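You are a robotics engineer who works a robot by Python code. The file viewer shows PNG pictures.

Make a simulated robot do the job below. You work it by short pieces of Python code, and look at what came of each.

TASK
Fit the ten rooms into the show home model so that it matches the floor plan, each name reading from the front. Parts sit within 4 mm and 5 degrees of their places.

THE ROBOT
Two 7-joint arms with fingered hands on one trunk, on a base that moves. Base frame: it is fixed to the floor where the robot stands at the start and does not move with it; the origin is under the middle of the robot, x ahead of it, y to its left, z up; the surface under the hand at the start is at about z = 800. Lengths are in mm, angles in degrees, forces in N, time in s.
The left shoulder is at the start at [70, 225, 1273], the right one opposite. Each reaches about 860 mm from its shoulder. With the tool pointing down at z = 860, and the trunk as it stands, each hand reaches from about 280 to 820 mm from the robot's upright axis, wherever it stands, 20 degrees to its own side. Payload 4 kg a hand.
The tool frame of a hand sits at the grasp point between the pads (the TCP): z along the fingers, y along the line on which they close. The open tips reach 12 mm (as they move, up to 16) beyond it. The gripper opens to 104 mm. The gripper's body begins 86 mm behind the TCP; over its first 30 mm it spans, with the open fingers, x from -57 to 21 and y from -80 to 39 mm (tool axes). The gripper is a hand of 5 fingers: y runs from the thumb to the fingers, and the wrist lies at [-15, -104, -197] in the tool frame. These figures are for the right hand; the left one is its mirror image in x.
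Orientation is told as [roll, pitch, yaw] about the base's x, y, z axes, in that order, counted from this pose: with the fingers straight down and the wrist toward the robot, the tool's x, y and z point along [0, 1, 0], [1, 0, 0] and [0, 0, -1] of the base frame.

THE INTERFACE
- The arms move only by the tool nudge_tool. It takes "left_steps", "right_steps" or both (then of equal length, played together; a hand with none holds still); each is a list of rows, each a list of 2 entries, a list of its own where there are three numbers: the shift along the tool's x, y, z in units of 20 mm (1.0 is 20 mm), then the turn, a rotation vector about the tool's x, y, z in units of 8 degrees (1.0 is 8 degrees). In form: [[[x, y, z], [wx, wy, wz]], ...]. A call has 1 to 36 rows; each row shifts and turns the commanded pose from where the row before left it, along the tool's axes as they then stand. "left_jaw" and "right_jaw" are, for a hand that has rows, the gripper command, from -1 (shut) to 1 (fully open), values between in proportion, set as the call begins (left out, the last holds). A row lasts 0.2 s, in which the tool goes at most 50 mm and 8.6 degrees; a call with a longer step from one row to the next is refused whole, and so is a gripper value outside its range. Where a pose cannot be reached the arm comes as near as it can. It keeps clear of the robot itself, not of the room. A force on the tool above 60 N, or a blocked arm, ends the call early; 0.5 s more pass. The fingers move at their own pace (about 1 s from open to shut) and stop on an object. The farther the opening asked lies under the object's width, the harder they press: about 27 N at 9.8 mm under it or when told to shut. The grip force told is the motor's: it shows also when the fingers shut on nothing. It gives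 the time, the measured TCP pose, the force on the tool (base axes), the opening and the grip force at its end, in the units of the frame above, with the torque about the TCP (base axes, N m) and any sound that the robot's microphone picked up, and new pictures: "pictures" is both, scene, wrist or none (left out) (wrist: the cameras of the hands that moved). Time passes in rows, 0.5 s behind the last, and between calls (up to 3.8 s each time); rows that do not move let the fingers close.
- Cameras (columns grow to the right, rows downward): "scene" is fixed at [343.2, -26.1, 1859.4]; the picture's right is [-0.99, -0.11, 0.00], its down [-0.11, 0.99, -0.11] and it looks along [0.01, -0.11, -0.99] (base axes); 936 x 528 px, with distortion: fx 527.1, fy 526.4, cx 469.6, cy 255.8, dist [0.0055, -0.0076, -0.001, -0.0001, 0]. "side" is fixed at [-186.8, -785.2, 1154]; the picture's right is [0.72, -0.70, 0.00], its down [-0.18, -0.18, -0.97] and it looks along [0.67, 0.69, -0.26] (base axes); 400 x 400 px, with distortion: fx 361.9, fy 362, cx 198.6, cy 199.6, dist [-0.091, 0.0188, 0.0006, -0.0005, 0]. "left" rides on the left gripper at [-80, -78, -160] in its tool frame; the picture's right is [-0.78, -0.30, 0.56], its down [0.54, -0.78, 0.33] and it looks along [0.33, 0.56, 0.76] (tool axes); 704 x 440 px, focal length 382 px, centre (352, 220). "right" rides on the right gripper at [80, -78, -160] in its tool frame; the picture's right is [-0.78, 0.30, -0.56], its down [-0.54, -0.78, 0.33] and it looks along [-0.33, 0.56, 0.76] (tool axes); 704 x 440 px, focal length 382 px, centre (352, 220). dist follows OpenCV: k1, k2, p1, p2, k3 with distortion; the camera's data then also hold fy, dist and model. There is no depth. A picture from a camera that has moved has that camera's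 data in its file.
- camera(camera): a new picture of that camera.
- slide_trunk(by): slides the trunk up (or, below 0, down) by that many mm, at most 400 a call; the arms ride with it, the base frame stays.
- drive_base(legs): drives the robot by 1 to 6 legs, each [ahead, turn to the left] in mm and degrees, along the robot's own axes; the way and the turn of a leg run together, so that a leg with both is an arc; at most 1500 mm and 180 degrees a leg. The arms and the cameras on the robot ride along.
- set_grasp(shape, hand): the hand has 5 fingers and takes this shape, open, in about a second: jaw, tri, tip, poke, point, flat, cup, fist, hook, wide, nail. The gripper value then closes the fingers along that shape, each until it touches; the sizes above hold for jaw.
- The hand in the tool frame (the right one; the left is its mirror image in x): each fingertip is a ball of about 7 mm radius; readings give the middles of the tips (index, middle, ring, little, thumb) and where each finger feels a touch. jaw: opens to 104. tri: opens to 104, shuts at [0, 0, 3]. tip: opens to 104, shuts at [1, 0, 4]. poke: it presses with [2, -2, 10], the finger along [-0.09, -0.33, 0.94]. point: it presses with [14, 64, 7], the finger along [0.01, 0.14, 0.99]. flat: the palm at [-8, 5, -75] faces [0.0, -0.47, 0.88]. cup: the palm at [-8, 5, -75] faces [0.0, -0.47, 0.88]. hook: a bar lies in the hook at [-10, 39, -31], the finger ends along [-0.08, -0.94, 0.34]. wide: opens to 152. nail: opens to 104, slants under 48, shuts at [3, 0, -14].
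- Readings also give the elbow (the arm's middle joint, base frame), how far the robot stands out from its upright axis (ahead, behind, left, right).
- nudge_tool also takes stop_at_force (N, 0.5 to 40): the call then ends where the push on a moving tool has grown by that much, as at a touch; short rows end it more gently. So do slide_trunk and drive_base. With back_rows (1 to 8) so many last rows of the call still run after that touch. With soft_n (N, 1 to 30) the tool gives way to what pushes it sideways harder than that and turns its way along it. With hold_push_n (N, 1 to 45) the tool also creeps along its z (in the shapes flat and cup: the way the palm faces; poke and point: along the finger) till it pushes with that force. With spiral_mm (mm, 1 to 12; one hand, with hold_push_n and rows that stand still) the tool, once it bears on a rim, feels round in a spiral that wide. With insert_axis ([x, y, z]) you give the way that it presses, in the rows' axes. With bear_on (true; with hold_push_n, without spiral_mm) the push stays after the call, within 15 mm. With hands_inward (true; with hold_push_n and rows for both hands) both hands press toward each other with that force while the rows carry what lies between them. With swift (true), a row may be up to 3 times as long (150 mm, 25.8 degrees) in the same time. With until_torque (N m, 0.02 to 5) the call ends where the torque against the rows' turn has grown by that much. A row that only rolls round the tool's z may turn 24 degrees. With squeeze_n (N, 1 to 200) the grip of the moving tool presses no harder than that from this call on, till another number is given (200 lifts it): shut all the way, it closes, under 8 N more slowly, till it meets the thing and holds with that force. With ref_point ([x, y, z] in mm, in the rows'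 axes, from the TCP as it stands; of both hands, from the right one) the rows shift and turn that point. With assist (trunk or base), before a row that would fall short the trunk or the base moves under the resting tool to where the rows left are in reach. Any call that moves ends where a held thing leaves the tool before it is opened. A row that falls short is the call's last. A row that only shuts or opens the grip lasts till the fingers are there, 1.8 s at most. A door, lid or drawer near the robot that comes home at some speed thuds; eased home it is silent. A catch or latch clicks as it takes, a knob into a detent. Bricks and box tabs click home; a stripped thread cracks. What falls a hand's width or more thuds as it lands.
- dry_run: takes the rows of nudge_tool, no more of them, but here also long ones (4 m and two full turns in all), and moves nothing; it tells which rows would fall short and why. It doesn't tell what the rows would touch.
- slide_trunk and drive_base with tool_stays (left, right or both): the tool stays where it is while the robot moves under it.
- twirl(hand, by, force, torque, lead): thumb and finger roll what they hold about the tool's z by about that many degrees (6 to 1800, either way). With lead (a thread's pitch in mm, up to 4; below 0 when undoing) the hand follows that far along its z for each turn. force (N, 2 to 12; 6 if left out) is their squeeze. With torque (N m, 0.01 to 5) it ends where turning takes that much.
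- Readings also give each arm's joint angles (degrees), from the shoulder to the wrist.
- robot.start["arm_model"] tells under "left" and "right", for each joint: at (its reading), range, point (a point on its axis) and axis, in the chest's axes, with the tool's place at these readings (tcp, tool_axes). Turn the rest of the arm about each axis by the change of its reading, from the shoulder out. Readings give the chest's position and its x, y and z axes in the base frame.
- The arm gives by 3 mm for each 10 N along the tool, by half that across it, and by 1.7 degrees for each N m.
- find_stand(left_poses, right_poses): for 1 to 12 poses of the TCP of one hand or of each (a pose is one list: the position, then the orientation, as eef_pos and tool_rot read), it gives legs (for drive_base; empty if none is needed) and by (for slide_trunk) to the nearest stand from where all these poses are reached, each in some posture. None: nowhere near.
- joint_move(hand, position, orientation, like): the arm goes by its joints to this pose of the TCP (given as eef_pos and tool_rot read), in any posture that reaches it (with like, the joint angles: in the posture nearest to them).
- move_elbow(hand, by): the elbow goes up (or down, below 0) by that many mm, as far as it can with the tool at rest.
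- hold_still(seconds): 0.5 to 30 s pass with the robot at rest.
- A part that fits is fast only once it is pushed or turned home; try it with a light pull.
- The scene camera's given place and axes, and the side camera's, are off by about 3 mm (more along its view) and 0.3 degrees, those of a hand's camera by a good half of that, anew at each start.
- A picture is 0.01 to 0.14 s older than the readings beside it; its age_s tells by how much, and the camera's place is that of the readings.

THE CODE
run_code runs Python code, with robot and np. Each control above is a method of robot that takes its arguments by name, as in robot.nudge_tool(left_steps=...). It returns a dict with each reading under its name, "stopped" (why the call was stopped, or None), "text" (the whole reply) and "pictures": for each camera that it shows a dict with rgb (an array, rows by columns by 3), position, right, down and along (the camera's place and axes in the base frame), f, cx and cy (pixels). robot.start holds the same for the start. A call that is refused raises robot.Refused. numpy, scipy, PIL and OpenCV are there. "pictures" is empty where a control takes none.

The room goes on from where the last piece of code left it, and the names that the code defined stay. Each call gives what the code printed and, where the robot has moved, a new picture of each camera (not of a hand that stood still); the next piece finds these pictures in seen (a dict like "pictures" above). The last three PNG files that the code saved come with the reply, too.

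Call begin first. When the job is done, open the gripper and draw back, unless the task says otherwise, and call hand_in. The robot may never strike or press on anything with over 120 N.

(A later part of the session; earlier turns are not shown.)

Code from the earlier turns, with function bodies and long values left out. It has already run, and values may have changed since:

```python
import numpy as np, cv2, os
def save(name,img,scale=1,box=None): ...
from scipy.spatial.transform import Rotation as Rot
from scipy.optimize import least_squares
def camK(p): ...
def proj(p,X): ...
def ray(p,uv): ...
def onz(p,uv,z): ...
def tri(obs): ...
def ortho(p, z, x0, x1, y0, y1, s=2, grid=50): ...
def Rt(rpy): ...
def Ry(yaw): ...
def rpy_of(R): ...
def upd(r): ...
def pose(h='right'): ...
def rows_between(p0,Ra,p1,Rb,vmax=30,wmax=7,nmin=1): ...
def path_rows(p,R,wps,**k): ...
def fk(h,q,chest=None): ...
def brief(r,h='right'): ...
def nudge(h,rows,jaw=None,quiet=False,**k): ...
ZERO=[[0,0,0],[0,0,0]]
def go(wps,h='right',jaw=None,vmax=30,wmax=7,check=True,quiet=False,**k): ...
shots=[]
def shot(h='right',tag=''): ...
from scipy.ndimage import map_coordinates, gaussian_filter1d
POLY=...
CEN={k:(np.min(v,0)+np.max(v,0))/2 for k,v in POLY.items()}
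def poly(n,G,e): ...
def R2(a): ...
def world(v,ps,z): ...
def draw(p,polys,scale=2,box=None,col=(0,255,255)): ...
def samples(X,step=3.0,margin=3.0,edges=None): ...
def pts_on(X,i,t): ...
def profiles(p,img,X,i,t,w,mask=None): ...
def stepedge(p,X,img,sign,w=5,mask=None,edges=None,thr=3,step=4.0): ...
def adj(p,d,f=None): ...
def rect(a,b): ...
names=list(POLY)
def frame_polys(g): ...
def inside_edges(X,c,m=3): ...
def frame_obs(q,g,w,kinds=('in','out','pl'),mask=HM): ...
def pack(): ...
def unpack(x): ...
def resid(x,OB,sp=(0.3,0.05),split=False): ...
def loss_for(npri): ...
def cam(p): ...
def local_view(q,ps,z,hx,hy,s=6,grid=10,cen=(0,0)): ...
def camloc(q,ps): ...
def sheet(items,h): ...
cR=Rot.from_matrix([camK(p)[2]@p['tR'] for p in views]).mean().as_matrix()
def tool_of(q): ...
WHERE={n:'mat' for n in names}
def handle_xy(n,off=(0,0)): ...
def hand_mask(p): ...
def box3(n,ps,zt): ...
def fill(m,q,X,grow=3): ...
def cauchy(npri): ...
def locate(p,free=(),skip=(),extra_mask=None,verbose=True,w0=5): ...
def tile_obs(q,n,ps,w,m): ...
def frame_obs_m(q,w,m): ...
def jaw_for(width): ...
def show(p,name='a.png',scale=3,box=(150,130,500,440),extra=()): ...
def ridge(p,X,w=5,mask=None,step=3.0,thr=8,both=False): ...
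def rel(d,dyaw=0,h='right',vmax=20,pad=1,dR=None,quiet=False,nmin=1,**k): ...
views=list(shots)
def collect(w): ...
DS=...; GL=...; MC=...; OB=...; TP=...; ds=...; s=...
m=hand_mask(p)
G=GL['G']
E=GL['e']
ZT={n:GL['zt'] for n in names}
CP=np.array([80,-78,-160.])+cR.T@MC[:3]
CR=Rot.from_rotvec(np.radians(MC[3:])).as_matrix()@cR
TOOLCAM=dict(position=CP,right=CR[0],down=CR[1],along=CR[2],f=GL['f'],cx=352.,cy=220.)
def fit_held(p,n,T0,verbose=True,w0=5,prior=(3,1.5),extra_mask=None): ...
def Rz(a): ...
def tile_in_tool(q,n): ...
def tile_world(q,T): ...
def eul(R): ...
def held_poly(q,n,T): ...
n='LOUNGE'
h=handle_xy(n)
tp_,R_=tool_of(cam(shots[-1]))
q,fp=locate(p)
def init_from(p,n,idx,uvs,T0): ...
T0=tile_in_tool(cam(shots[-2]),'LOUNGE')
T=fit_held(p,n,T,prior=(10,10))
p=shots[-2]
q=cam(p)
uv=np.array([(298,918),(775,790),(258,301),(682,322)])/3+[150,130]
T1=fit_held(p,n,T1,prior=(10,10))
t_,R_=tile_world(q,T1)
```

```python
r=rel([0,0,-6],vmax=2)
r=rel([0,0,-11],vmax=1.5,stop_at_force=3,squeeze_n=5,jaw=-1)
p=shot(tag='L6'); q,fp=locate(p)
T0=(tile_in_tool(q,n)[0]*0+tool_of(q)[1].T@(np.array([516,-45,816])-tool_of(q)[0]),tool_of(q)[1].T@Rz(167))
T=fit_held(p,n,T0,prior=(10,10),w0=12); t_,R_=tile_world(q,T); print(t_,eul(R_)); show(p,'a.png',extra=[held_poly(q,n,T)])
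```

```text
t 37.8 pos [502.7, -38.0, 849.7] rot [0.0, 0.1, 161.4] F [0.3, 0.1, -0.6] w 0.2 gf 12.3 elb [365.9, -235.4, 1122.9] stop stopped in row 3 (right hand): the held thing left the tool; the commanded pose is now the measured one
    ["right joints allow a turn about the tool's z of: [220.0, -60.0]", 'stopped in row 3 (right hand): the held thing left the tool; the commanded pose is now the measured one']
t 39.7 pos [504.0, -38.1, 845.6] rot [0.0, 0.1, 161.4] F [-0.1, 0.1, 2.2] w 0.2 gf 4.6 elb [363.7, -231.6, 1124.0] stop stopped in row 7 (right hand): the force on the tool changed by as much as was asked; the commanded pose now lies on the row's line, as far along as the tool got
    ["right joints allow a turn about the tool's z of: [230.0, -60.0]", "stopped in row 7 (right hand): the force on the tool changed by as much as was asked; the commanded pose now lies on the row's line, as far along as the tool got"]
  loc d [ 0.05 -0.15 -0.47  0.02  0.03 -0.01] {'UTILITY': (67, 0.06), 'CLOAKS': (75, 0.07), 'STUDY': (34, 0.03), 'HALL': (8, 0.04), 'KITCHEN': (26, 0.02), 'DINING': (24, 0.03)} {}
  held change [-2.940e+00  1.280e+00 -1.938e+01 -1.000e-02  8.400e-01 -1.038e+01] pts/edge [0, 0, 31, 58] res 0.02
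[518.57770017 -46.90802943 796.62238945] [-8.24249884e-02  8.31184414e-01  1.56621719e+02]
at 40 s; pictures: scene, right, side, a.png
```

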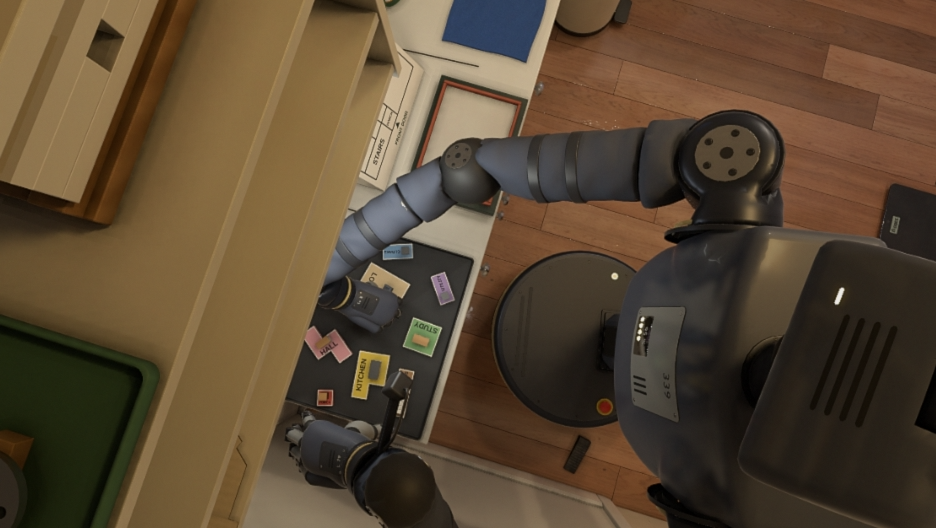

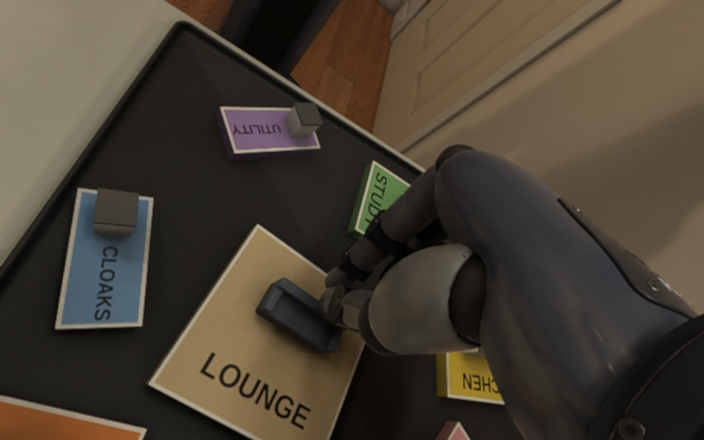

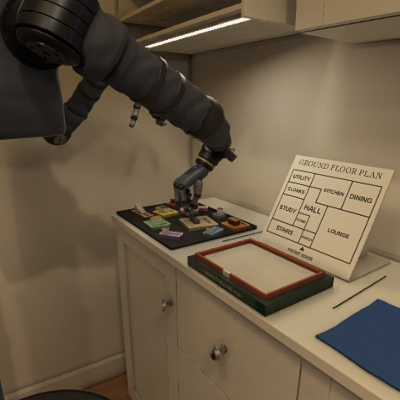

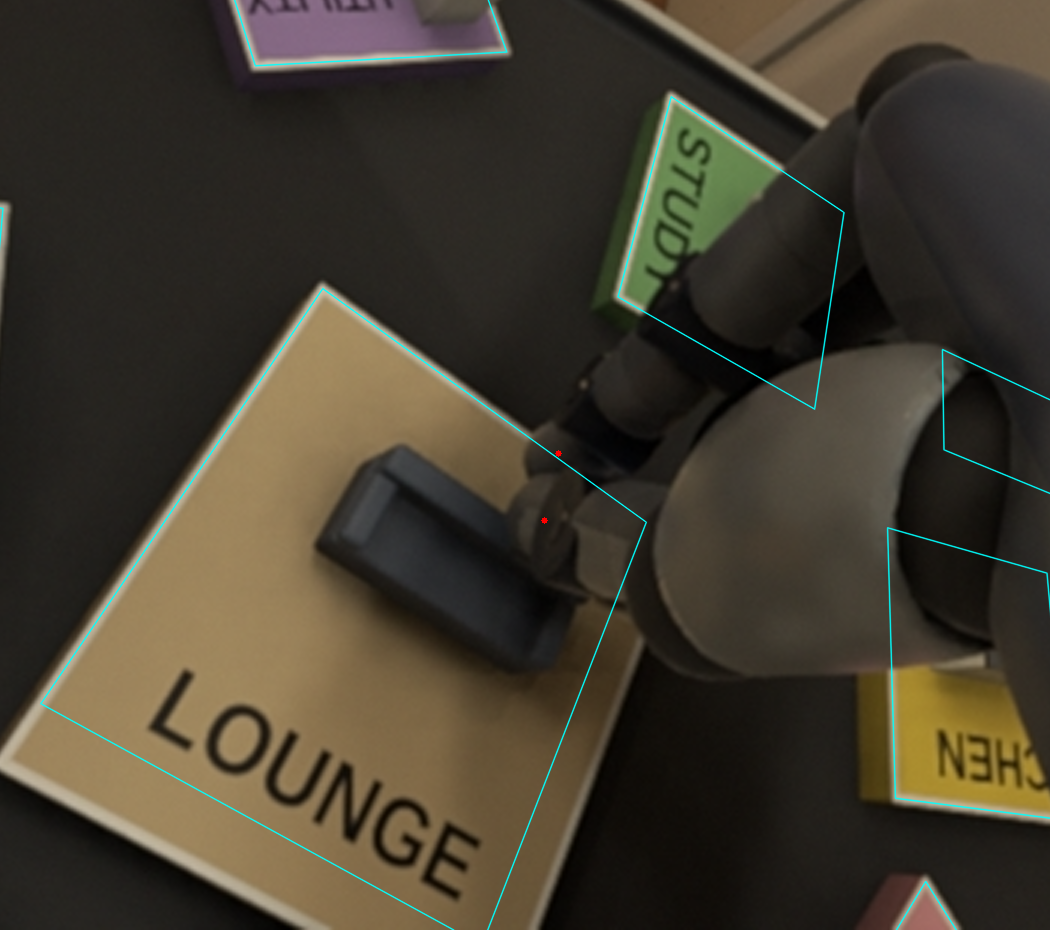

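```python
def ridge_map(p):
    img=p['rgb'].astype(np.float32); img=0.6*img[...,2]+0.4*img[...,1]
    th=cv2.morphologyEx(img,cv2.MORPH_TOPHAT,cv2.getStructuringElement(cv2.MORPH_ELLIPSE,(7,7)))
    return cv2.GaussianBlur(np.clip(th,0,35),(0,0),1.2)
def search(p,q,n,ps,z,dxy=14,da=30,sxy=0.7,sa=1.2):
    rm=ridge_map(p); rm[hand_mask(p)>0]=0; ps=np.array(ps,float)
    v=poly(n,G,E); i,t=samples(v,3,1); pts=pts_on(v,i,t); g=np.arange(-dxy,dxy+.01,sxy); gx,gy=np.meshgrid(g,g,indexing='ij'); best=(-1,None)
    for a in np.arange(-da,da+.01,sa):
        W=world(pts,ps+[0,0,a],z); X=W[None]+np.c_[gx.ravel(),gy.ravel(),0*gx.ravel()][:,None]
        uv=proj(q,X); sc=map_coordinates(rm,[uv[...,1],uv[...,0]],order=1).mean(1); k=sc.argmax()
        if sc[k]>best[0]: best=(sc[k],ps+[gx.ravel()[k],gy.ravel()[k],a])
    return best
def refind(p,n,**k):
    q,_=locate(p,skip=[n],verbose=False); sc,ps=search(p,q,n,TP[n],ZT[n],**k); old=np.array(TP[n]); TP[n]=list(ps)
    q,fp=locate(p,free=[n],w0=3); TP[n]=list(fp[n]); print('  found',n,np.round(TP[n],2),'score',round(float(sc),1),'moved',np.round(fp[n]-old,2)); return q
rel([0,0,25]); WHERE[n]='mat'
r=upd(robot.set_grasp(shape='tri',hand='right')); print(r['right_fingertips'])
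r=nudge('right',[ZERO]*2,jaw=jaw_for(34))
p=shot(tag='L7'); print(p['tips']); q=refind(p,n); show(p,'a.png')
```

```text
t 41.3 pos [503.9, -39.1, 869.4] rot [0.0, 0.1, 161.4] F [-0.1, -0.7, 0.3] w 0.2 gf 4.6 elb [368.4, -243.4, 1128.2] stop None
    ["right joints allow a turn about the tool's z of: [220.0, -60.0]"]
[[7.0, 54.1, 4.0], [-8.3, 54.5, 4.1], [-25.1, -6.2, -56.1], [-36.6, -7.7, -61.6], [0.0, -56.4, 2.2]]
t 44.6 pos [503.7, -38.9, 869.2] rot [0.0, 0.1, 161.4] F [0.2, -0.1, -0.4] w 33.5 gf 0.1 elb [365.9, -245.5, 1131.3] stop None
    ['left_mean force: [-0.07, -0.01, 0.18]', 'right_mean force: [0.01, 0.07, -0.11]', "right joints allow a turn about the tool's z of: [220.0, -60.0]"]
[[8.7, 24.4, 4.1], [-9.1, 24.3, 3.9], [-24.6, -7.3, -55.6], [-36.2, -9.4, -62.1], [0.1, -25.3, 3.4]]
  loc d [ 0.2  -0.71  0.59 -0.04 -0.02 -0.03] {'UTILITY': (67, 0.06), 'CLOAKS': (75, 0.06), 'STUDY': (21, 0.04), 'HALL': (10, 0.1), 'KITCHEN': (37, 0.04), 'DINING': (27, 0.03), 'LOUNGE': (134, 0.03)} {'LOUNGE': ([527.21, -53.2, 156.68], [-0.09, 0.1, -0.22])}
  found LOUNGE [527.21 -53.2  156.68] score 20.1 moved [ 12.51 -11.1   -5.02]
at 45 s; pictures: scene, right, side, a.png
```

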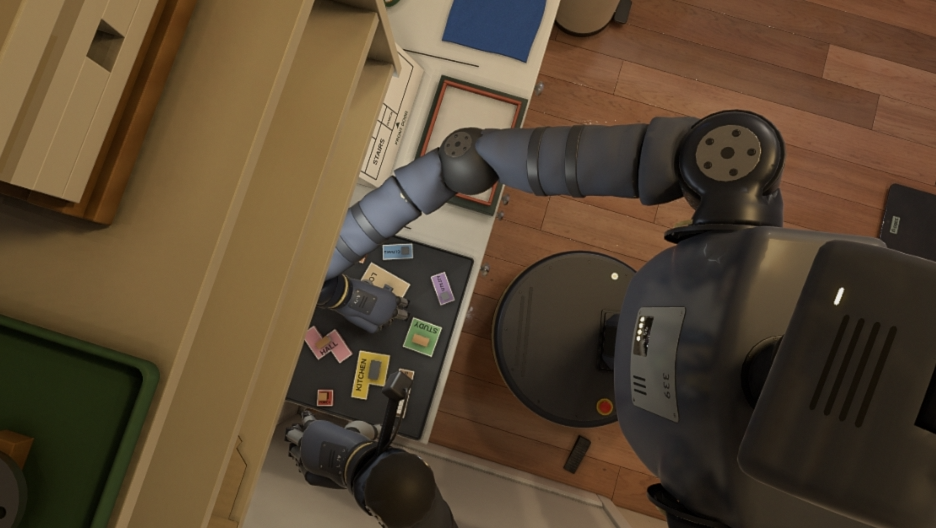

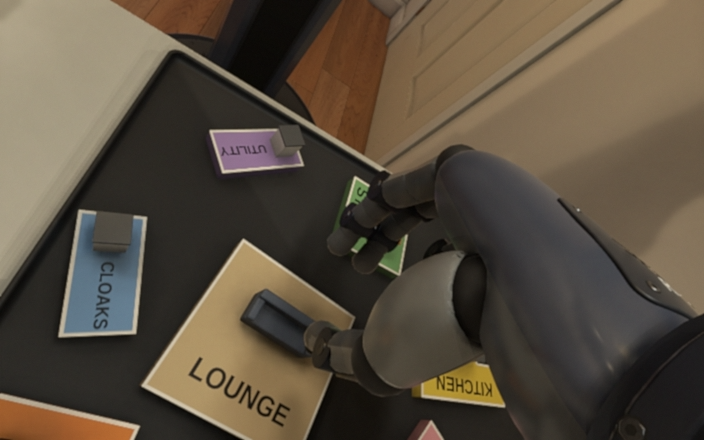

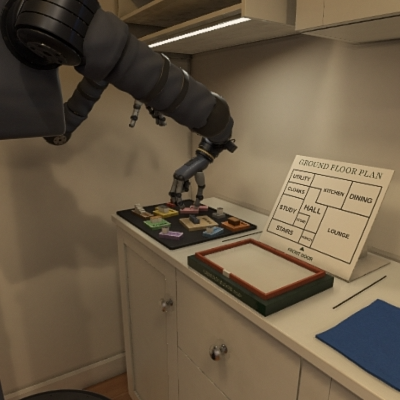

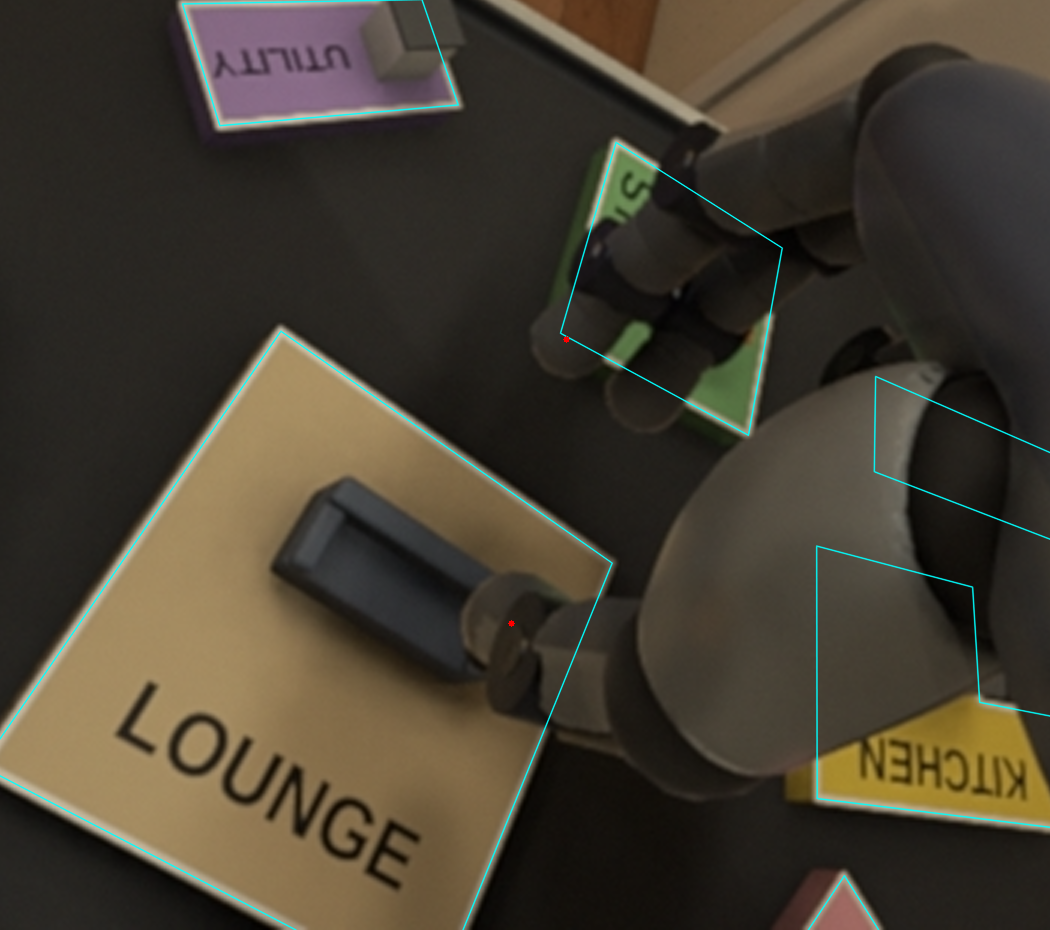

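```python
def hand_mask(p):
    m=np.zeros((440,704),np.uint8)
    cv2.fillPoly(m,[np.array([(704,300),(640,250),(560,185),(500,148),(455,138),(430,155),(385,172),(375,262),(368,295),(352,335),(352,402),(400,415),(480,370),(520,440),(704,440)])],1)
    tips=np.array(p['tips']); uv=proj(TOOLCAM,tips)
    cv2.line(m,tuple(int(a) for a in uv[0]),(392,196),1,40); cv2.line(m,tuple(int(a) for a in uv[4]),(380,355),1,50)
    if tips[1,2]>-15: cv2.line(m,tuple(int(a) for a in uv[1]),(415,215),1,36)
    return m
def wrap(a): return (a+180)%360-180
def correct_to(q,pos,yaw,**k):
    tp_,R_=tool_of(q); dR=Ry(yaw)@R_.T
    return rel(np.array(pos)-tp_,dR=dR,**k)
h=handle_xy(n); gy=TP[n][2]
d=robot.dry_run(right_steps=rows_between(*pose(),np.r_[h,827],Ry(gy))); print(d['text'][:200])
correct_to(q,np.r_[h,845],gy)
p=shot(tag='L8'); q,_=locate(p); print(tool_of(q)[0]-np.r_[h,845],rpy_of(tool_of(q)[1]))
correct_to(q,np.r_[h,827.4],gy,vmax=5,pad=2)
p=shot(tag='L9'); q,_=locate(p); print(tool_of(q)[0]-np.r_[h,827.4],rpy_of(tool_of(q)[1]))
r=nudge('right',[ZERO]*3,jaw=-1,squeeze_n=6)
p=shot(tag='L10'); print(p['tips']); q=refind(p,n,dxy=5,da=10); T=tile_in_tool(q,n); T=fit_held(p,n,T); t_,R_=tile_world(q,T); print(t_,eul(R_)); show(p,'a.png')
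```

```text
every row is in reach
right fingertips at the last pose, as now bent (base frame): [[490.0, -47.0, 823.0], [497.0, -30.0, 823.0], [532.0, -28.0, 882.0], [538.0, -19.0, 889.0], [538.0, -58.0, 824.0]]
t 45.5 pos [515.1, -47.8, 844.4] rot [0.1, -0.2, 156.9] F [0.6, 0.8, 0.0] w 33.2 gf 0.0 elb [364.5, -233.8, 1124.4] stop None
    ["right joints allow a turn about the tool's z of: [230.0, -60.0]"]
  loc d [-0.54 -1.48  0.47 -0.03 -0.02 -0.03] {'UTILITY': (67, 0.06), 'CLOAKS': (74, 0.05), 'STUDY': (39, 0.07), 'HALL': (39, 0.1), 'DINING': (35, 0.04), 'LOUNGE': (112, 0.05)} {}
[-0.69521246  1.42136705 -0.90420445] [ 9.11814304e-02 -2.05130365e-01  1.56921785e+02]
t 46.8 pos [516.2, -48.2, 827.6] rot [-0.1, 0.2, 156.4] F [0.2, 0.0, -0.3] w 33.2 gf 0.1 elb [360.0, -227.4, 1116.0] stop None
    ['left_mean force: [0.05, -0.05, -0.18]', 'right_mean force: [0.1, 0.35, -0.16]', "right joints allow a turn about the tool's z of: [230.0, -50.0]"]
  loc d [-0.01  0.82  0.13 -0.02  0.03  0.05] {'UTILITY': (68, 0.05), 'CLOAKS': (74, 0.07), 'STUDY': (35, 0.04), 'HALL': (23, 0.06), 'DINING': (36, 0.05), 'LOUNGE': (106, 0.06)} {}
[ 0.50618884 -0.7016267  -0.19249679] [-1.23562416e-01  2.88007470e-01  1.56357861e+02]
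t 48.5 pos [516.4, -48.2, 827.9] rot [-0.1, 0.2, 156.4] F [-0.3, 0.6, 0.6] w 10.8 gf 6.2 elb [360.0, -227.4, 1116.0] stop None
    ['left_mean force: [-0.09, -0.12, 0.04]', 'right_mean force: [0.06, 0.05, 0.39]', 'right_touch: [[9.2, 8.4, 3.9], [-8.6, 7.6, 5.3], -, -, [-0.5, -9.7, 3.2]]', "right joints allow a turn about the tool's z of: [230.0, -50.0]"]
[[9.9, 13.2, 3.6], [-9.1, 13.4, 4.4], [-25.1, -7.1, -61.0], [-35.7, -8.2, -66.7], [0.3, -15.3, 3.6]]
  loc d [ 0.05  0.81  0.14 -0.02  0.04  0.07] {'UTILITY': (68, 0.04), 'CLOAKS': (74, 0.06), 'STUDY': (39, 0.05), 'HALL': (23, 0.05), 'DINING': (36, 0.05), 'LOUNGE': (105, 0.02)} {'LOUNGE': ([528.88, -54.08, 156.0], [0.38, -0.07, -0.28])}
  found LOUNGE [528.88 -54.08 156.  ] score 16.7 moved [ 1.68 -0.87 -0.68]
  held change [-0.04  0.06  0.19  0.09  0.2  -0.02] pts/edge [52, 9, 19, 58] res 0.01
[528.90066898 -54.14892857 816.162071  ] [8.70815427e-02 2.03067027e-01 1.55978199e+02]
at 49 s; pictures: scene, right, side, a.png
```

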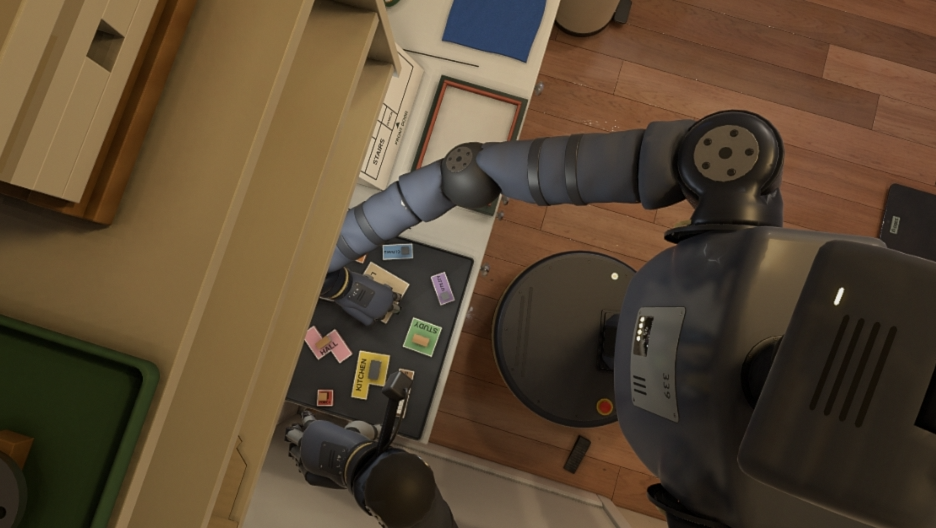

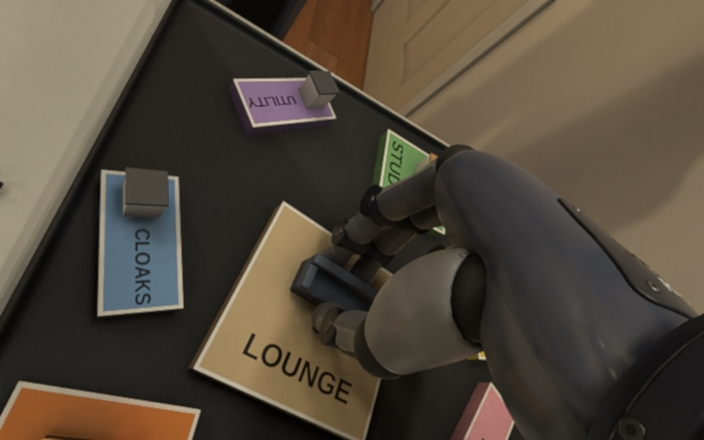

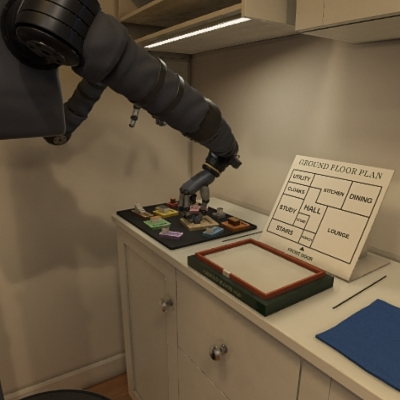

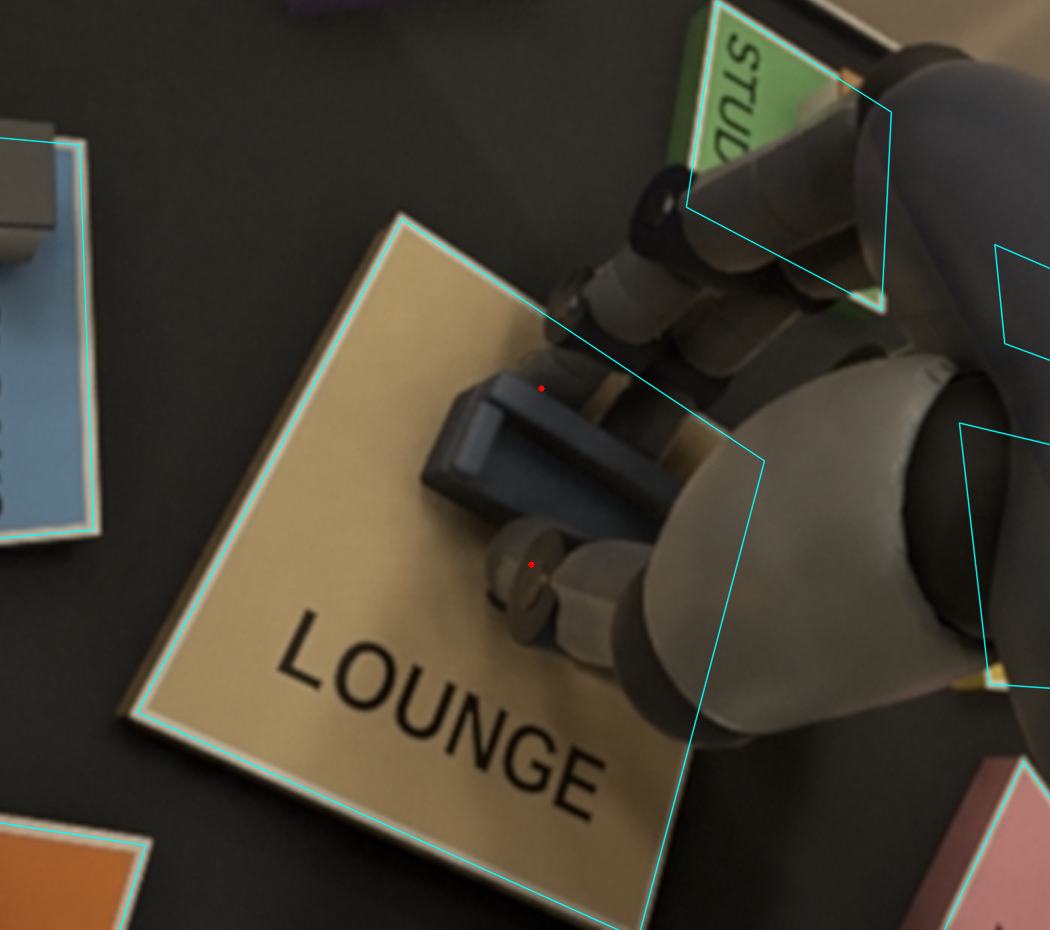

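```python
rel([0,0,12],vmax=3); WHERE[n]='held'
def held_mask(p,n,T):
    m=np.zeros((440,704),np.uint8); q=TOOLCAM; v=poly(n,G,0)
    for i in range(len(v)):
        a,b=v[i],v[(i+1)%len(v)]; X=np.array([[*a,0],[*b,0],[*a,-10],[*b,-10.]])@T[1].T+T[0]; fill(m,q,X,5)
    cv2.fillPoly(m,[proj(q,np.c_[v,np.zeros(len(v))]@T[1].T+T[0]).astype(np.int32)],1)
    fill(m,q,box3(n,[0,0,0],0)@T[1].T+T[0]); return m
def look_held(n,T,tag='',name=None,w0=5,verbose=True):
    p=shot(tag=tag); T=fit_held(p,n,T,verbose=verbose,w0=w0); q,_=locate(p,extra_mask=held_mask(p,n,T),verbose=verbose)
    t_,R_=tile_world(q,T); print('  held at',t_.round(2),eul(R_).round(2),'in tool',T[0].round(2))
    if name: show(p,name,2,(0,0,560,440),extra=[held_poly(q,n,T)]+list(frame_polys(GL).values())[:2])
    return p,q,T
p,q,T=look_held(n,T,'L11')
rel([0,0,45],vmax=10)
p,q,T=look_held(n,T,'L12','a.png')
```

```text
t 49.7 pos [516.3, -49.0, 839.1] rot [-0.1, 0.2, 156.4] F [-0.5, -0.2, -0.8] w 12.1 gf 6.0 elb [363.9, -235.3, 1123.8] stop None
    ['right_touch: [[9.3, 8.4, 4.3], [-8.6, 8.2, 4.0], -, -, [0.5, -9.8, 3.4]]', "right joints allow a turn about the tool's z of: [230.0, -60.0]"]
  held change [ 0.22  0.38 -0.12  2.14 -0.49 -0.38] pts/edge [53, 9, 19, 58] res 0.02
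  loc d [ 0.23  0.86  0.19  0.    0.04 -0.01] {'UTILITY': (68, 0.05), 'CLOAKS': (74, 0.05), 'STUDY': (39, 0.06), 'HALL': (43, 0.03), 'DINING': (38, 0.05)} {}
  held at [529.05 -54.15 828.15] [  2.22  -0.23 155.58] in tool [  0.11 -13.02  11.55]
t 51.1 pos [516.0, -50.7, 884.3] rot [-0.1, 0.2, 156.4] F [0.9, -0.7, -0.2] w 12.1 gf 5.4 elb [368.8, -256.4, 1138.4] stop None
    ['right_touch: [[8.6, 8.0, 3.7], [-9.2, 8.2, 4.7], -, -, [0.0, -10.1, 2.9]]', "right joints allow a turn about the tool's z of: [210.0, -60.0]"]
  held change [ 0.01  0.   -0.04  0.12  0.08 -0.05] pts/edge [53, 9, 19, 58] res 0.02
  loc d [-0.13 -0.82  0.67  0.   -0.02 -0.04] {'UTILITY': (67, 0.04), 'CLOAKS': (74, 0.06), 'STUDY': (46, 0.03), 'PORCH': (7, 0.12), 'HALL': (30, 0.05), 'DINING': (45, 0.05)} {}
  held at [528.55 -55.14 873.24] [  2.33  -0.19 155.55] in tool [  0.11 -13.01  11.6 ]
at 51 s; pictures: scene, right, side, a.png
```

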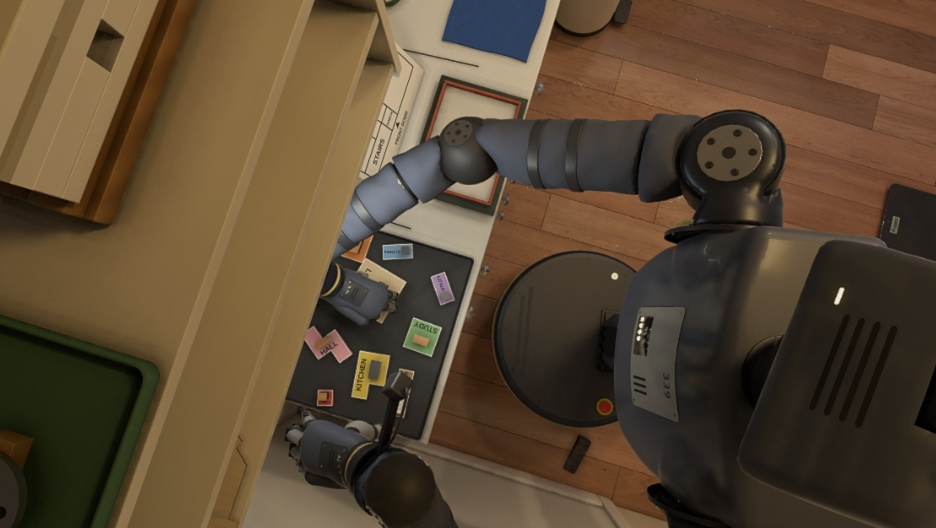

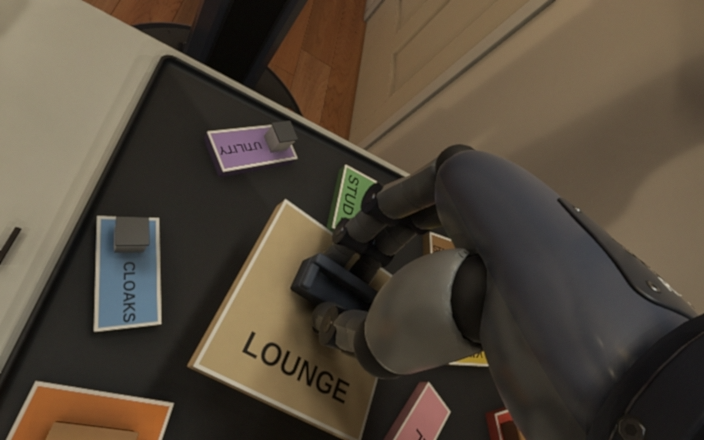

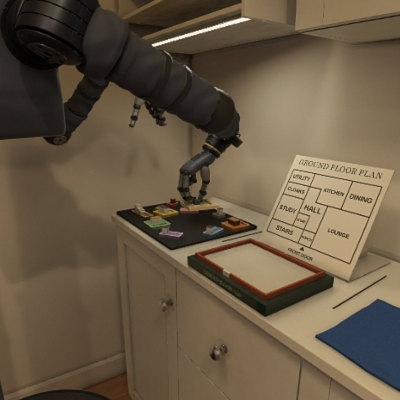

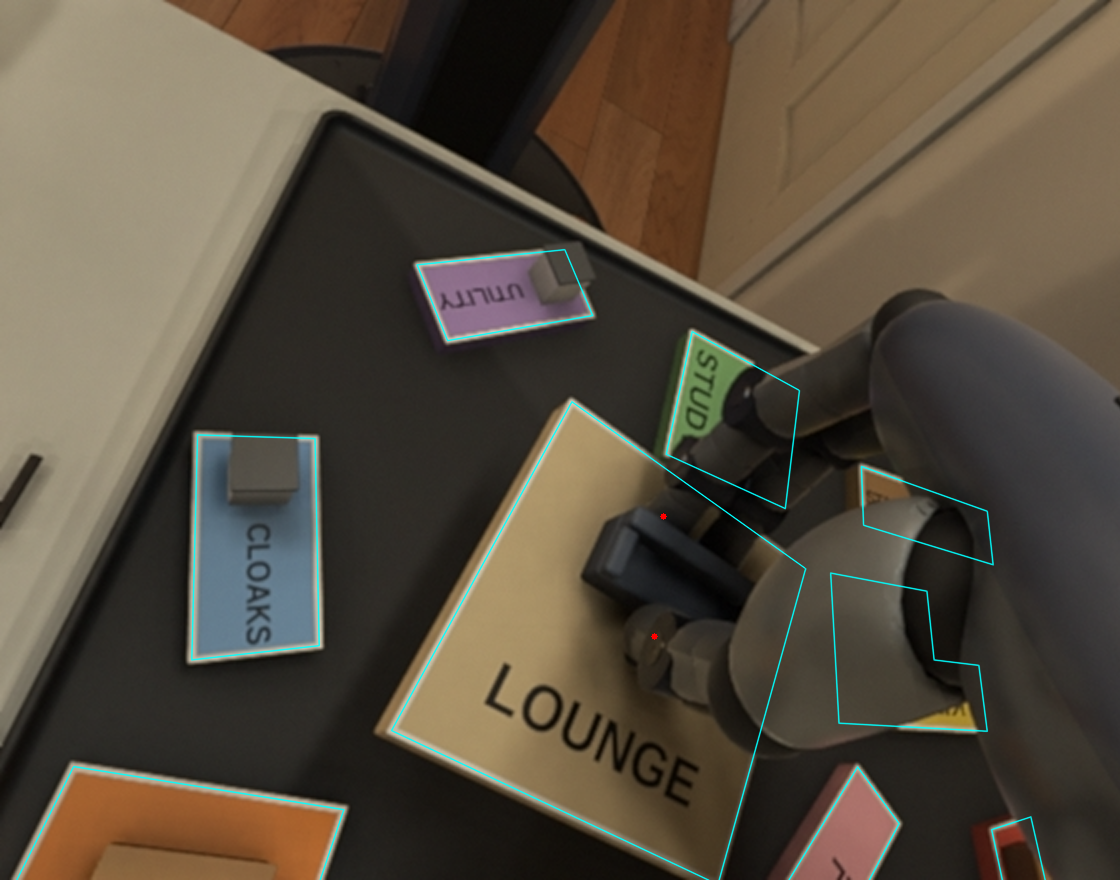

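```python
def FP(): return [GL['fx'],GL['fy'],GL['fa']]
def slot(n,dx=0,dy=0):
    c=CEN[n]; return world(np.array([[(c[1]-2.5)*G+dx,-(c[0]-3.5)*G+dy]]),FP(),0)[0,:2]
def off(n,xy): return R2(-GL['fa'])@(np.array(xy[:2])-slot(n))
def tool_for(T,pos,yaw):
    Rw=Rz(yaw)@T[1].T; return np.array(pos)-Rw@T[0],Rw
def move_tile(q,T,pos,yaw,gain=1,**k):
    tp_,R_=tool_of(q); tq,Rq=tool_for(T,pos,yaw)
    return rel((tq-tp_)*gain,dR=Rot.from_rotvec(Rot.from_matrix(Rq@R_.T).as_rotvec()*gain).as_matrix(),**k)
def report(n,q,T):
    t_,R_=tile_world(q,T); e=eul(R_); print('  %s offset'%n,off(n,t_).round(2),'z',t_[2].round(2),'tilt',e[:2].round(2),'yaw err',round(wrap(e[2]-GL['fa']),2))
tq,Rq=tool_for(T,np.r_[slot(n,6,6),870],GL['fa'])
go([([470,-100,895],110),([420,-250,895],50),(tq,Rq)],vmax=20,wmax=6)
p,q,T=look_held(n,T,'L13','a.png'); report(n,q,T)
```

```text
t 57.2 pos [365.9, -422.0, 881.2] rot [-2.4, 0.3, -9.7] F [-0.4, -0.6, 0.8] w 12.6 gf 6.0 elb [79.3, -554.9, 1284.5] stop None
    ['right_touch: [[8.8, 8.2, 4.4], [-8.7, 6.7, 3.8], -, -, [0.9, -10.1, 2.9]]', "right joints allow a turn about the tool's z of: [120.0, -30.0]"]
  held change [-0.39  0.61 -0.37 -0.69 -0.41 -2.19] pts/edge [51, 9, 8, 58] res 0.02
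  loc d [ 0.18 -0.16 -0.3  -0.02 -0.01  0.03] {'in': (65, 0.08), 'out': (65, 0.1)} {}
  held at [ 354.35 -420.09  868.51] [ -0.54  -0.68 -12.72] in tool [  0.74 -13.39  11.95]
  LOUNGE offset [7.21 7.61] z 868.51 tilt [-0.54 -0.68] yaw err -2.1
at 57 s; pictures: scene, right, side, a.png
```

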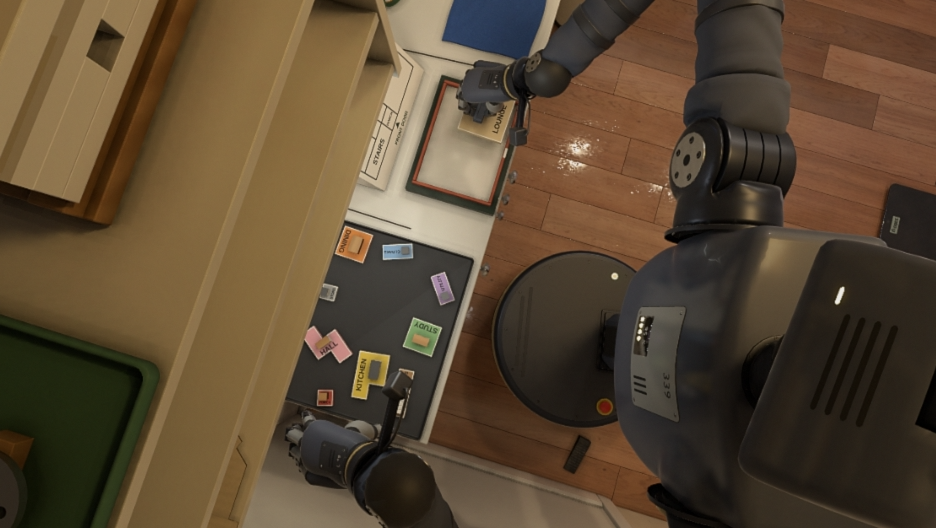

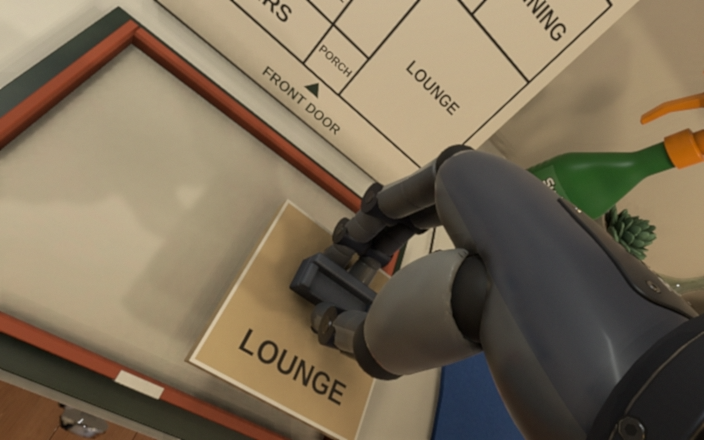

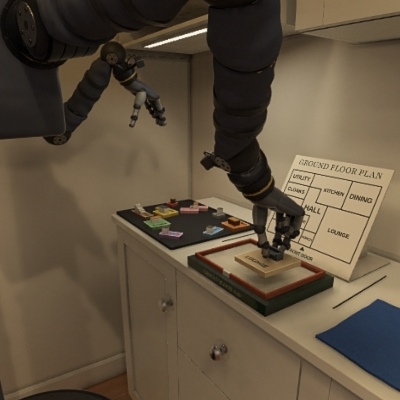

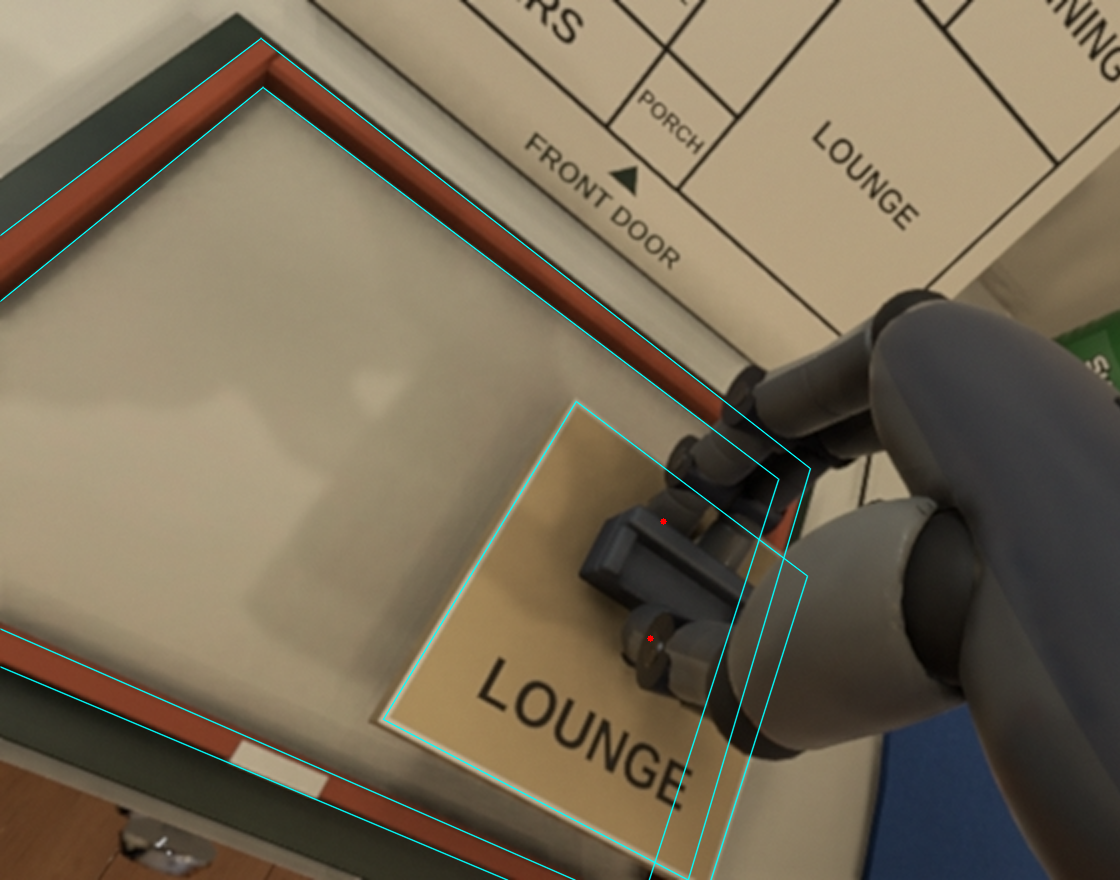

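```python
move_tile(q,T,np.r_[slot(n,6,6),851],GL['fa'],vmax=6,pad=2,quiet=True)
p,q,T=look_held(n,T,'L14'); report(n,q,T)
move_tile(q,T,np.r_[slot(n,5,5),841],GL['fa'],vmax=3,pad=2,stop_at_force=3)
p,q,T=look_held(n,T,'L15','a.png'); report(n,q,T)
```

```text
held change [0.04 0.11 0.08 0.03 0.02 0.08] pts/edge [51, 9, 13, 58] res 0.01
  loc d [-0.09 -0.3  -0.31 -0.04  0.01  0.04] {'in': (65, 0.04), 'out': (60, 0.04)} {}
  held at [ 352.42 -421.78  852.79] [-3.500e-01 -1.000e-02 -1.056e+01] in tool [  0.85 -13.35  11.86]
  LOUNGE offset [5.62 5.6 ] z 852.79 tilt [-0.35 -0.01] yaw err 0.06
t 59.7 pos [364.4, -423.8, 851.9] rot [-1.5, 1.1, -7.5] F [-0.2, -0.3, 0.1] w 13.0 gf 6.2 elb [83.9, -554.8, 1262.3] stop None
    ['left_mean force: [-0.56, -0.27, 0.18]', 'right_mean force: [0.33, 0.04, -0.56]', 'right_touch: [[9.6, 9.1, 4.7], [-8.3, 7.4, 3.9], -, -, [1.1, -9.7, 2.4]]', "right joints allow a turn about the tool's z of: [130.0, -20.0]"]
  held change [-0.04  0.03  0.08 -0.01  0.06 -0.01] pts/edge [51, 9, 19, 58] res 0.02
  loc d [ 0.11  0.13  0.59 -0.01 -0.04  0.02] {'in': (64, 0.07), 'out': (56, 0.09)} {}
  held at [ 351.43 -422.23  840.7 ] [  0.16   0.25 -10.55] in tool [  0.88 -13.38  11.78]
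  LOUNGE offset [4.73 4.97] z 840.7 tilt [0.16 0.25] yaw err 0.07
at 60 s; pictures: scene, right, side, a.png
```

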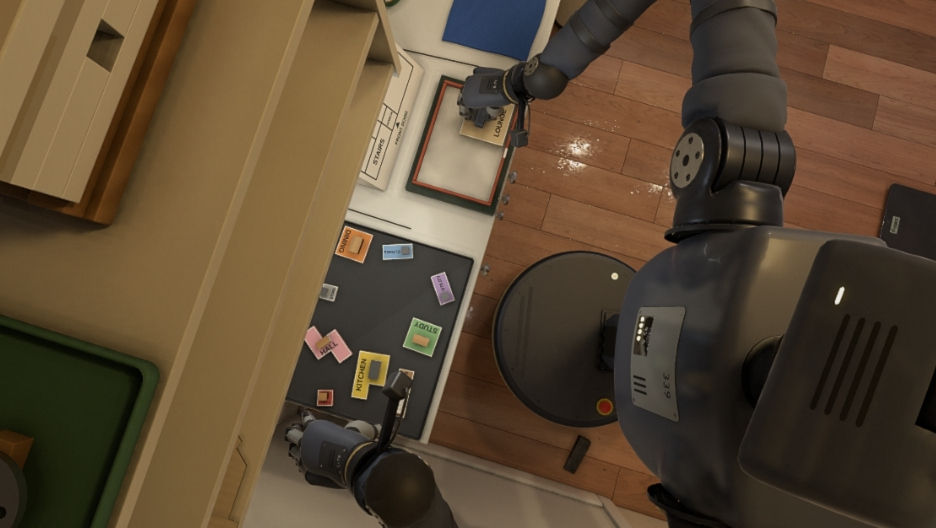

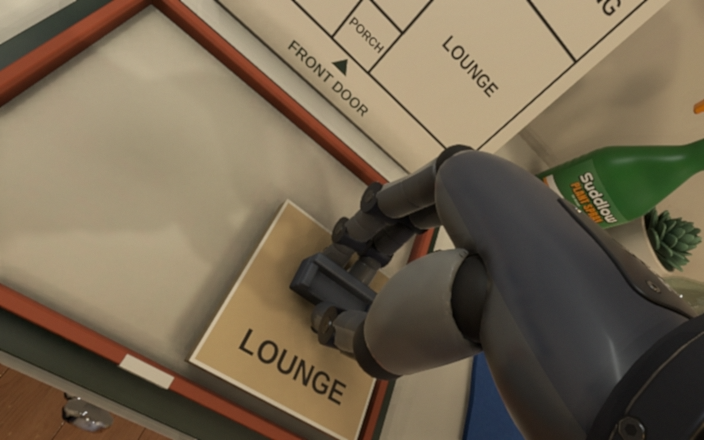

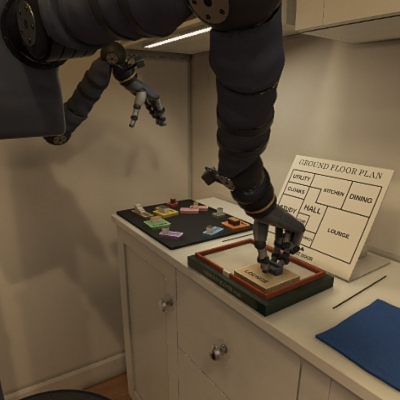

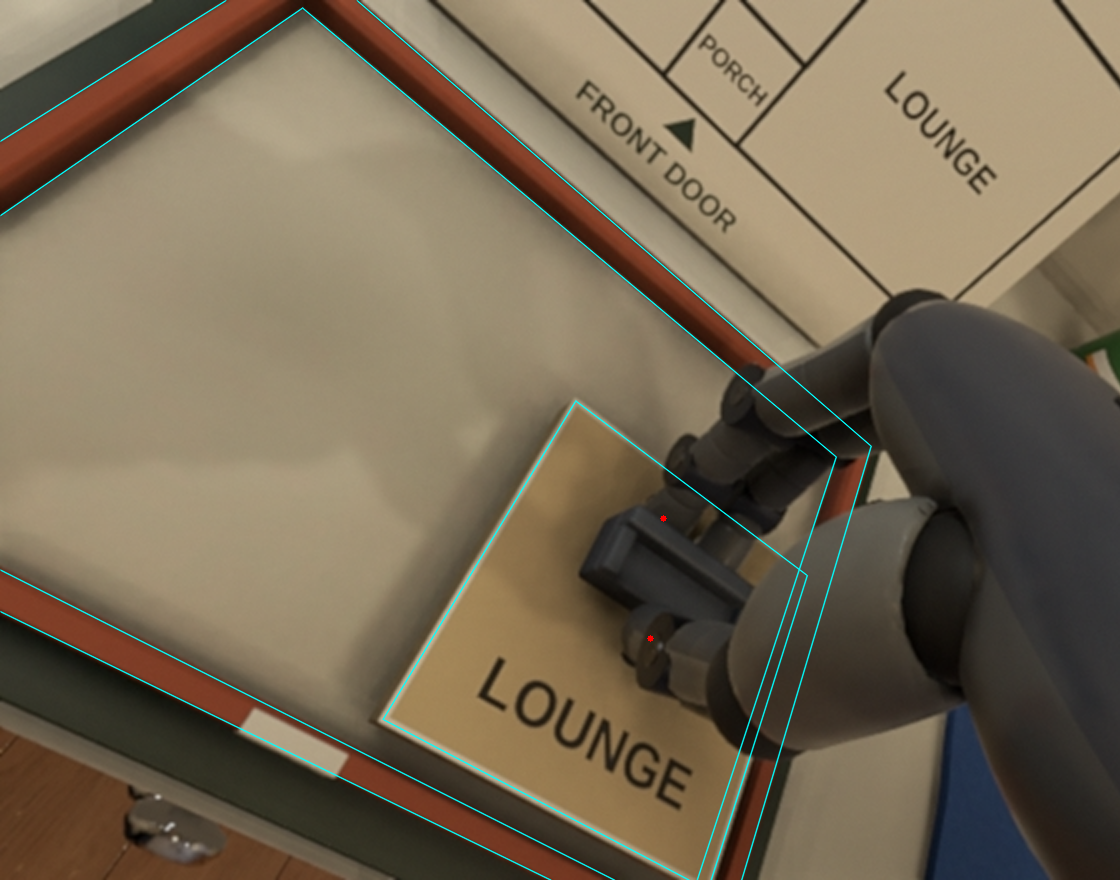

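```python
r=rel([0,0,-7],vmax=0.6,pad=0,stop_at_force=2)
p,q,T=look_held(n,T,'L16'); report(n,q,T)
r=upd(robot.hold_still(seconds=1)); print(r.get('right_mean force'))
p,q,T=look_held(n,T,'L17'); report(n,q,T)
```

```text
t 62.2 pos [365.2, -422.5, 846.6] rot [-1.5, 1.1, -7.5] F [0.2, 0.8, 0.8] w 11.8 gf 6.0 elb [82.3, -557.0, 1261.4] stop stopped in row 10 (right hand): the force on the tool changed by as much as was asked; the commanded pose now lies on the row's line, as far along as the tool got
    ['right_touch: [[8.6, 7.7, 3.2], [-9.3, 8.0, 3.9], -, -, [0.0, -10.3, 2.6]]', "right joints allow a turn about the tool's z of: [130.0, -20.0]", "stopped in row 10 (right hand): the force on the tool changed by as much as was asked; the commanded pose now lies on the row's line, as far along as the tool got"]
  held change [ 0.21 -0.51  0.14 -0.25  0.   -0.  ] pts/edge [51, 9, 19, 58] res 0.01
  loc d [ 0.23  0.21  0.35 -0.01 -0.05  0.05] {'in': (63, 0.09), 'out': (53, 0.1)} {}
  held at [ 352.05 -422.13  836.55] [ -0.06   0.24 -10.55] in tool [  0.36 -13.21  11.66]
  LOUNGE offset [5.32 5.19] z 836.55 tilt [-0.06  0.24] yaw err 0.07
[0.12, 0.58, 0.69]
  held change [ 0.15 -0.52 -0.1   0.   -0.01  0.7 ] pts/edge [52, 10, 19, 58] res 0.02
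  loc d [ 0.15  0.17  0.41 -0.01 -0.04  0.05] {'in': (63, 0.08), 'out': (53, 0.1)} {}
  held at [ 351.73 -422.8   836.52] [-0.07  0.21 -9.88] in tool [ -0.17 -13.08  11.77]
  LOUNGE offset [5.13 4.47] z 836.52 tilt [-0.07  0.21] yaw err 0.74
at 63 s; pictures: scene, right, side
```

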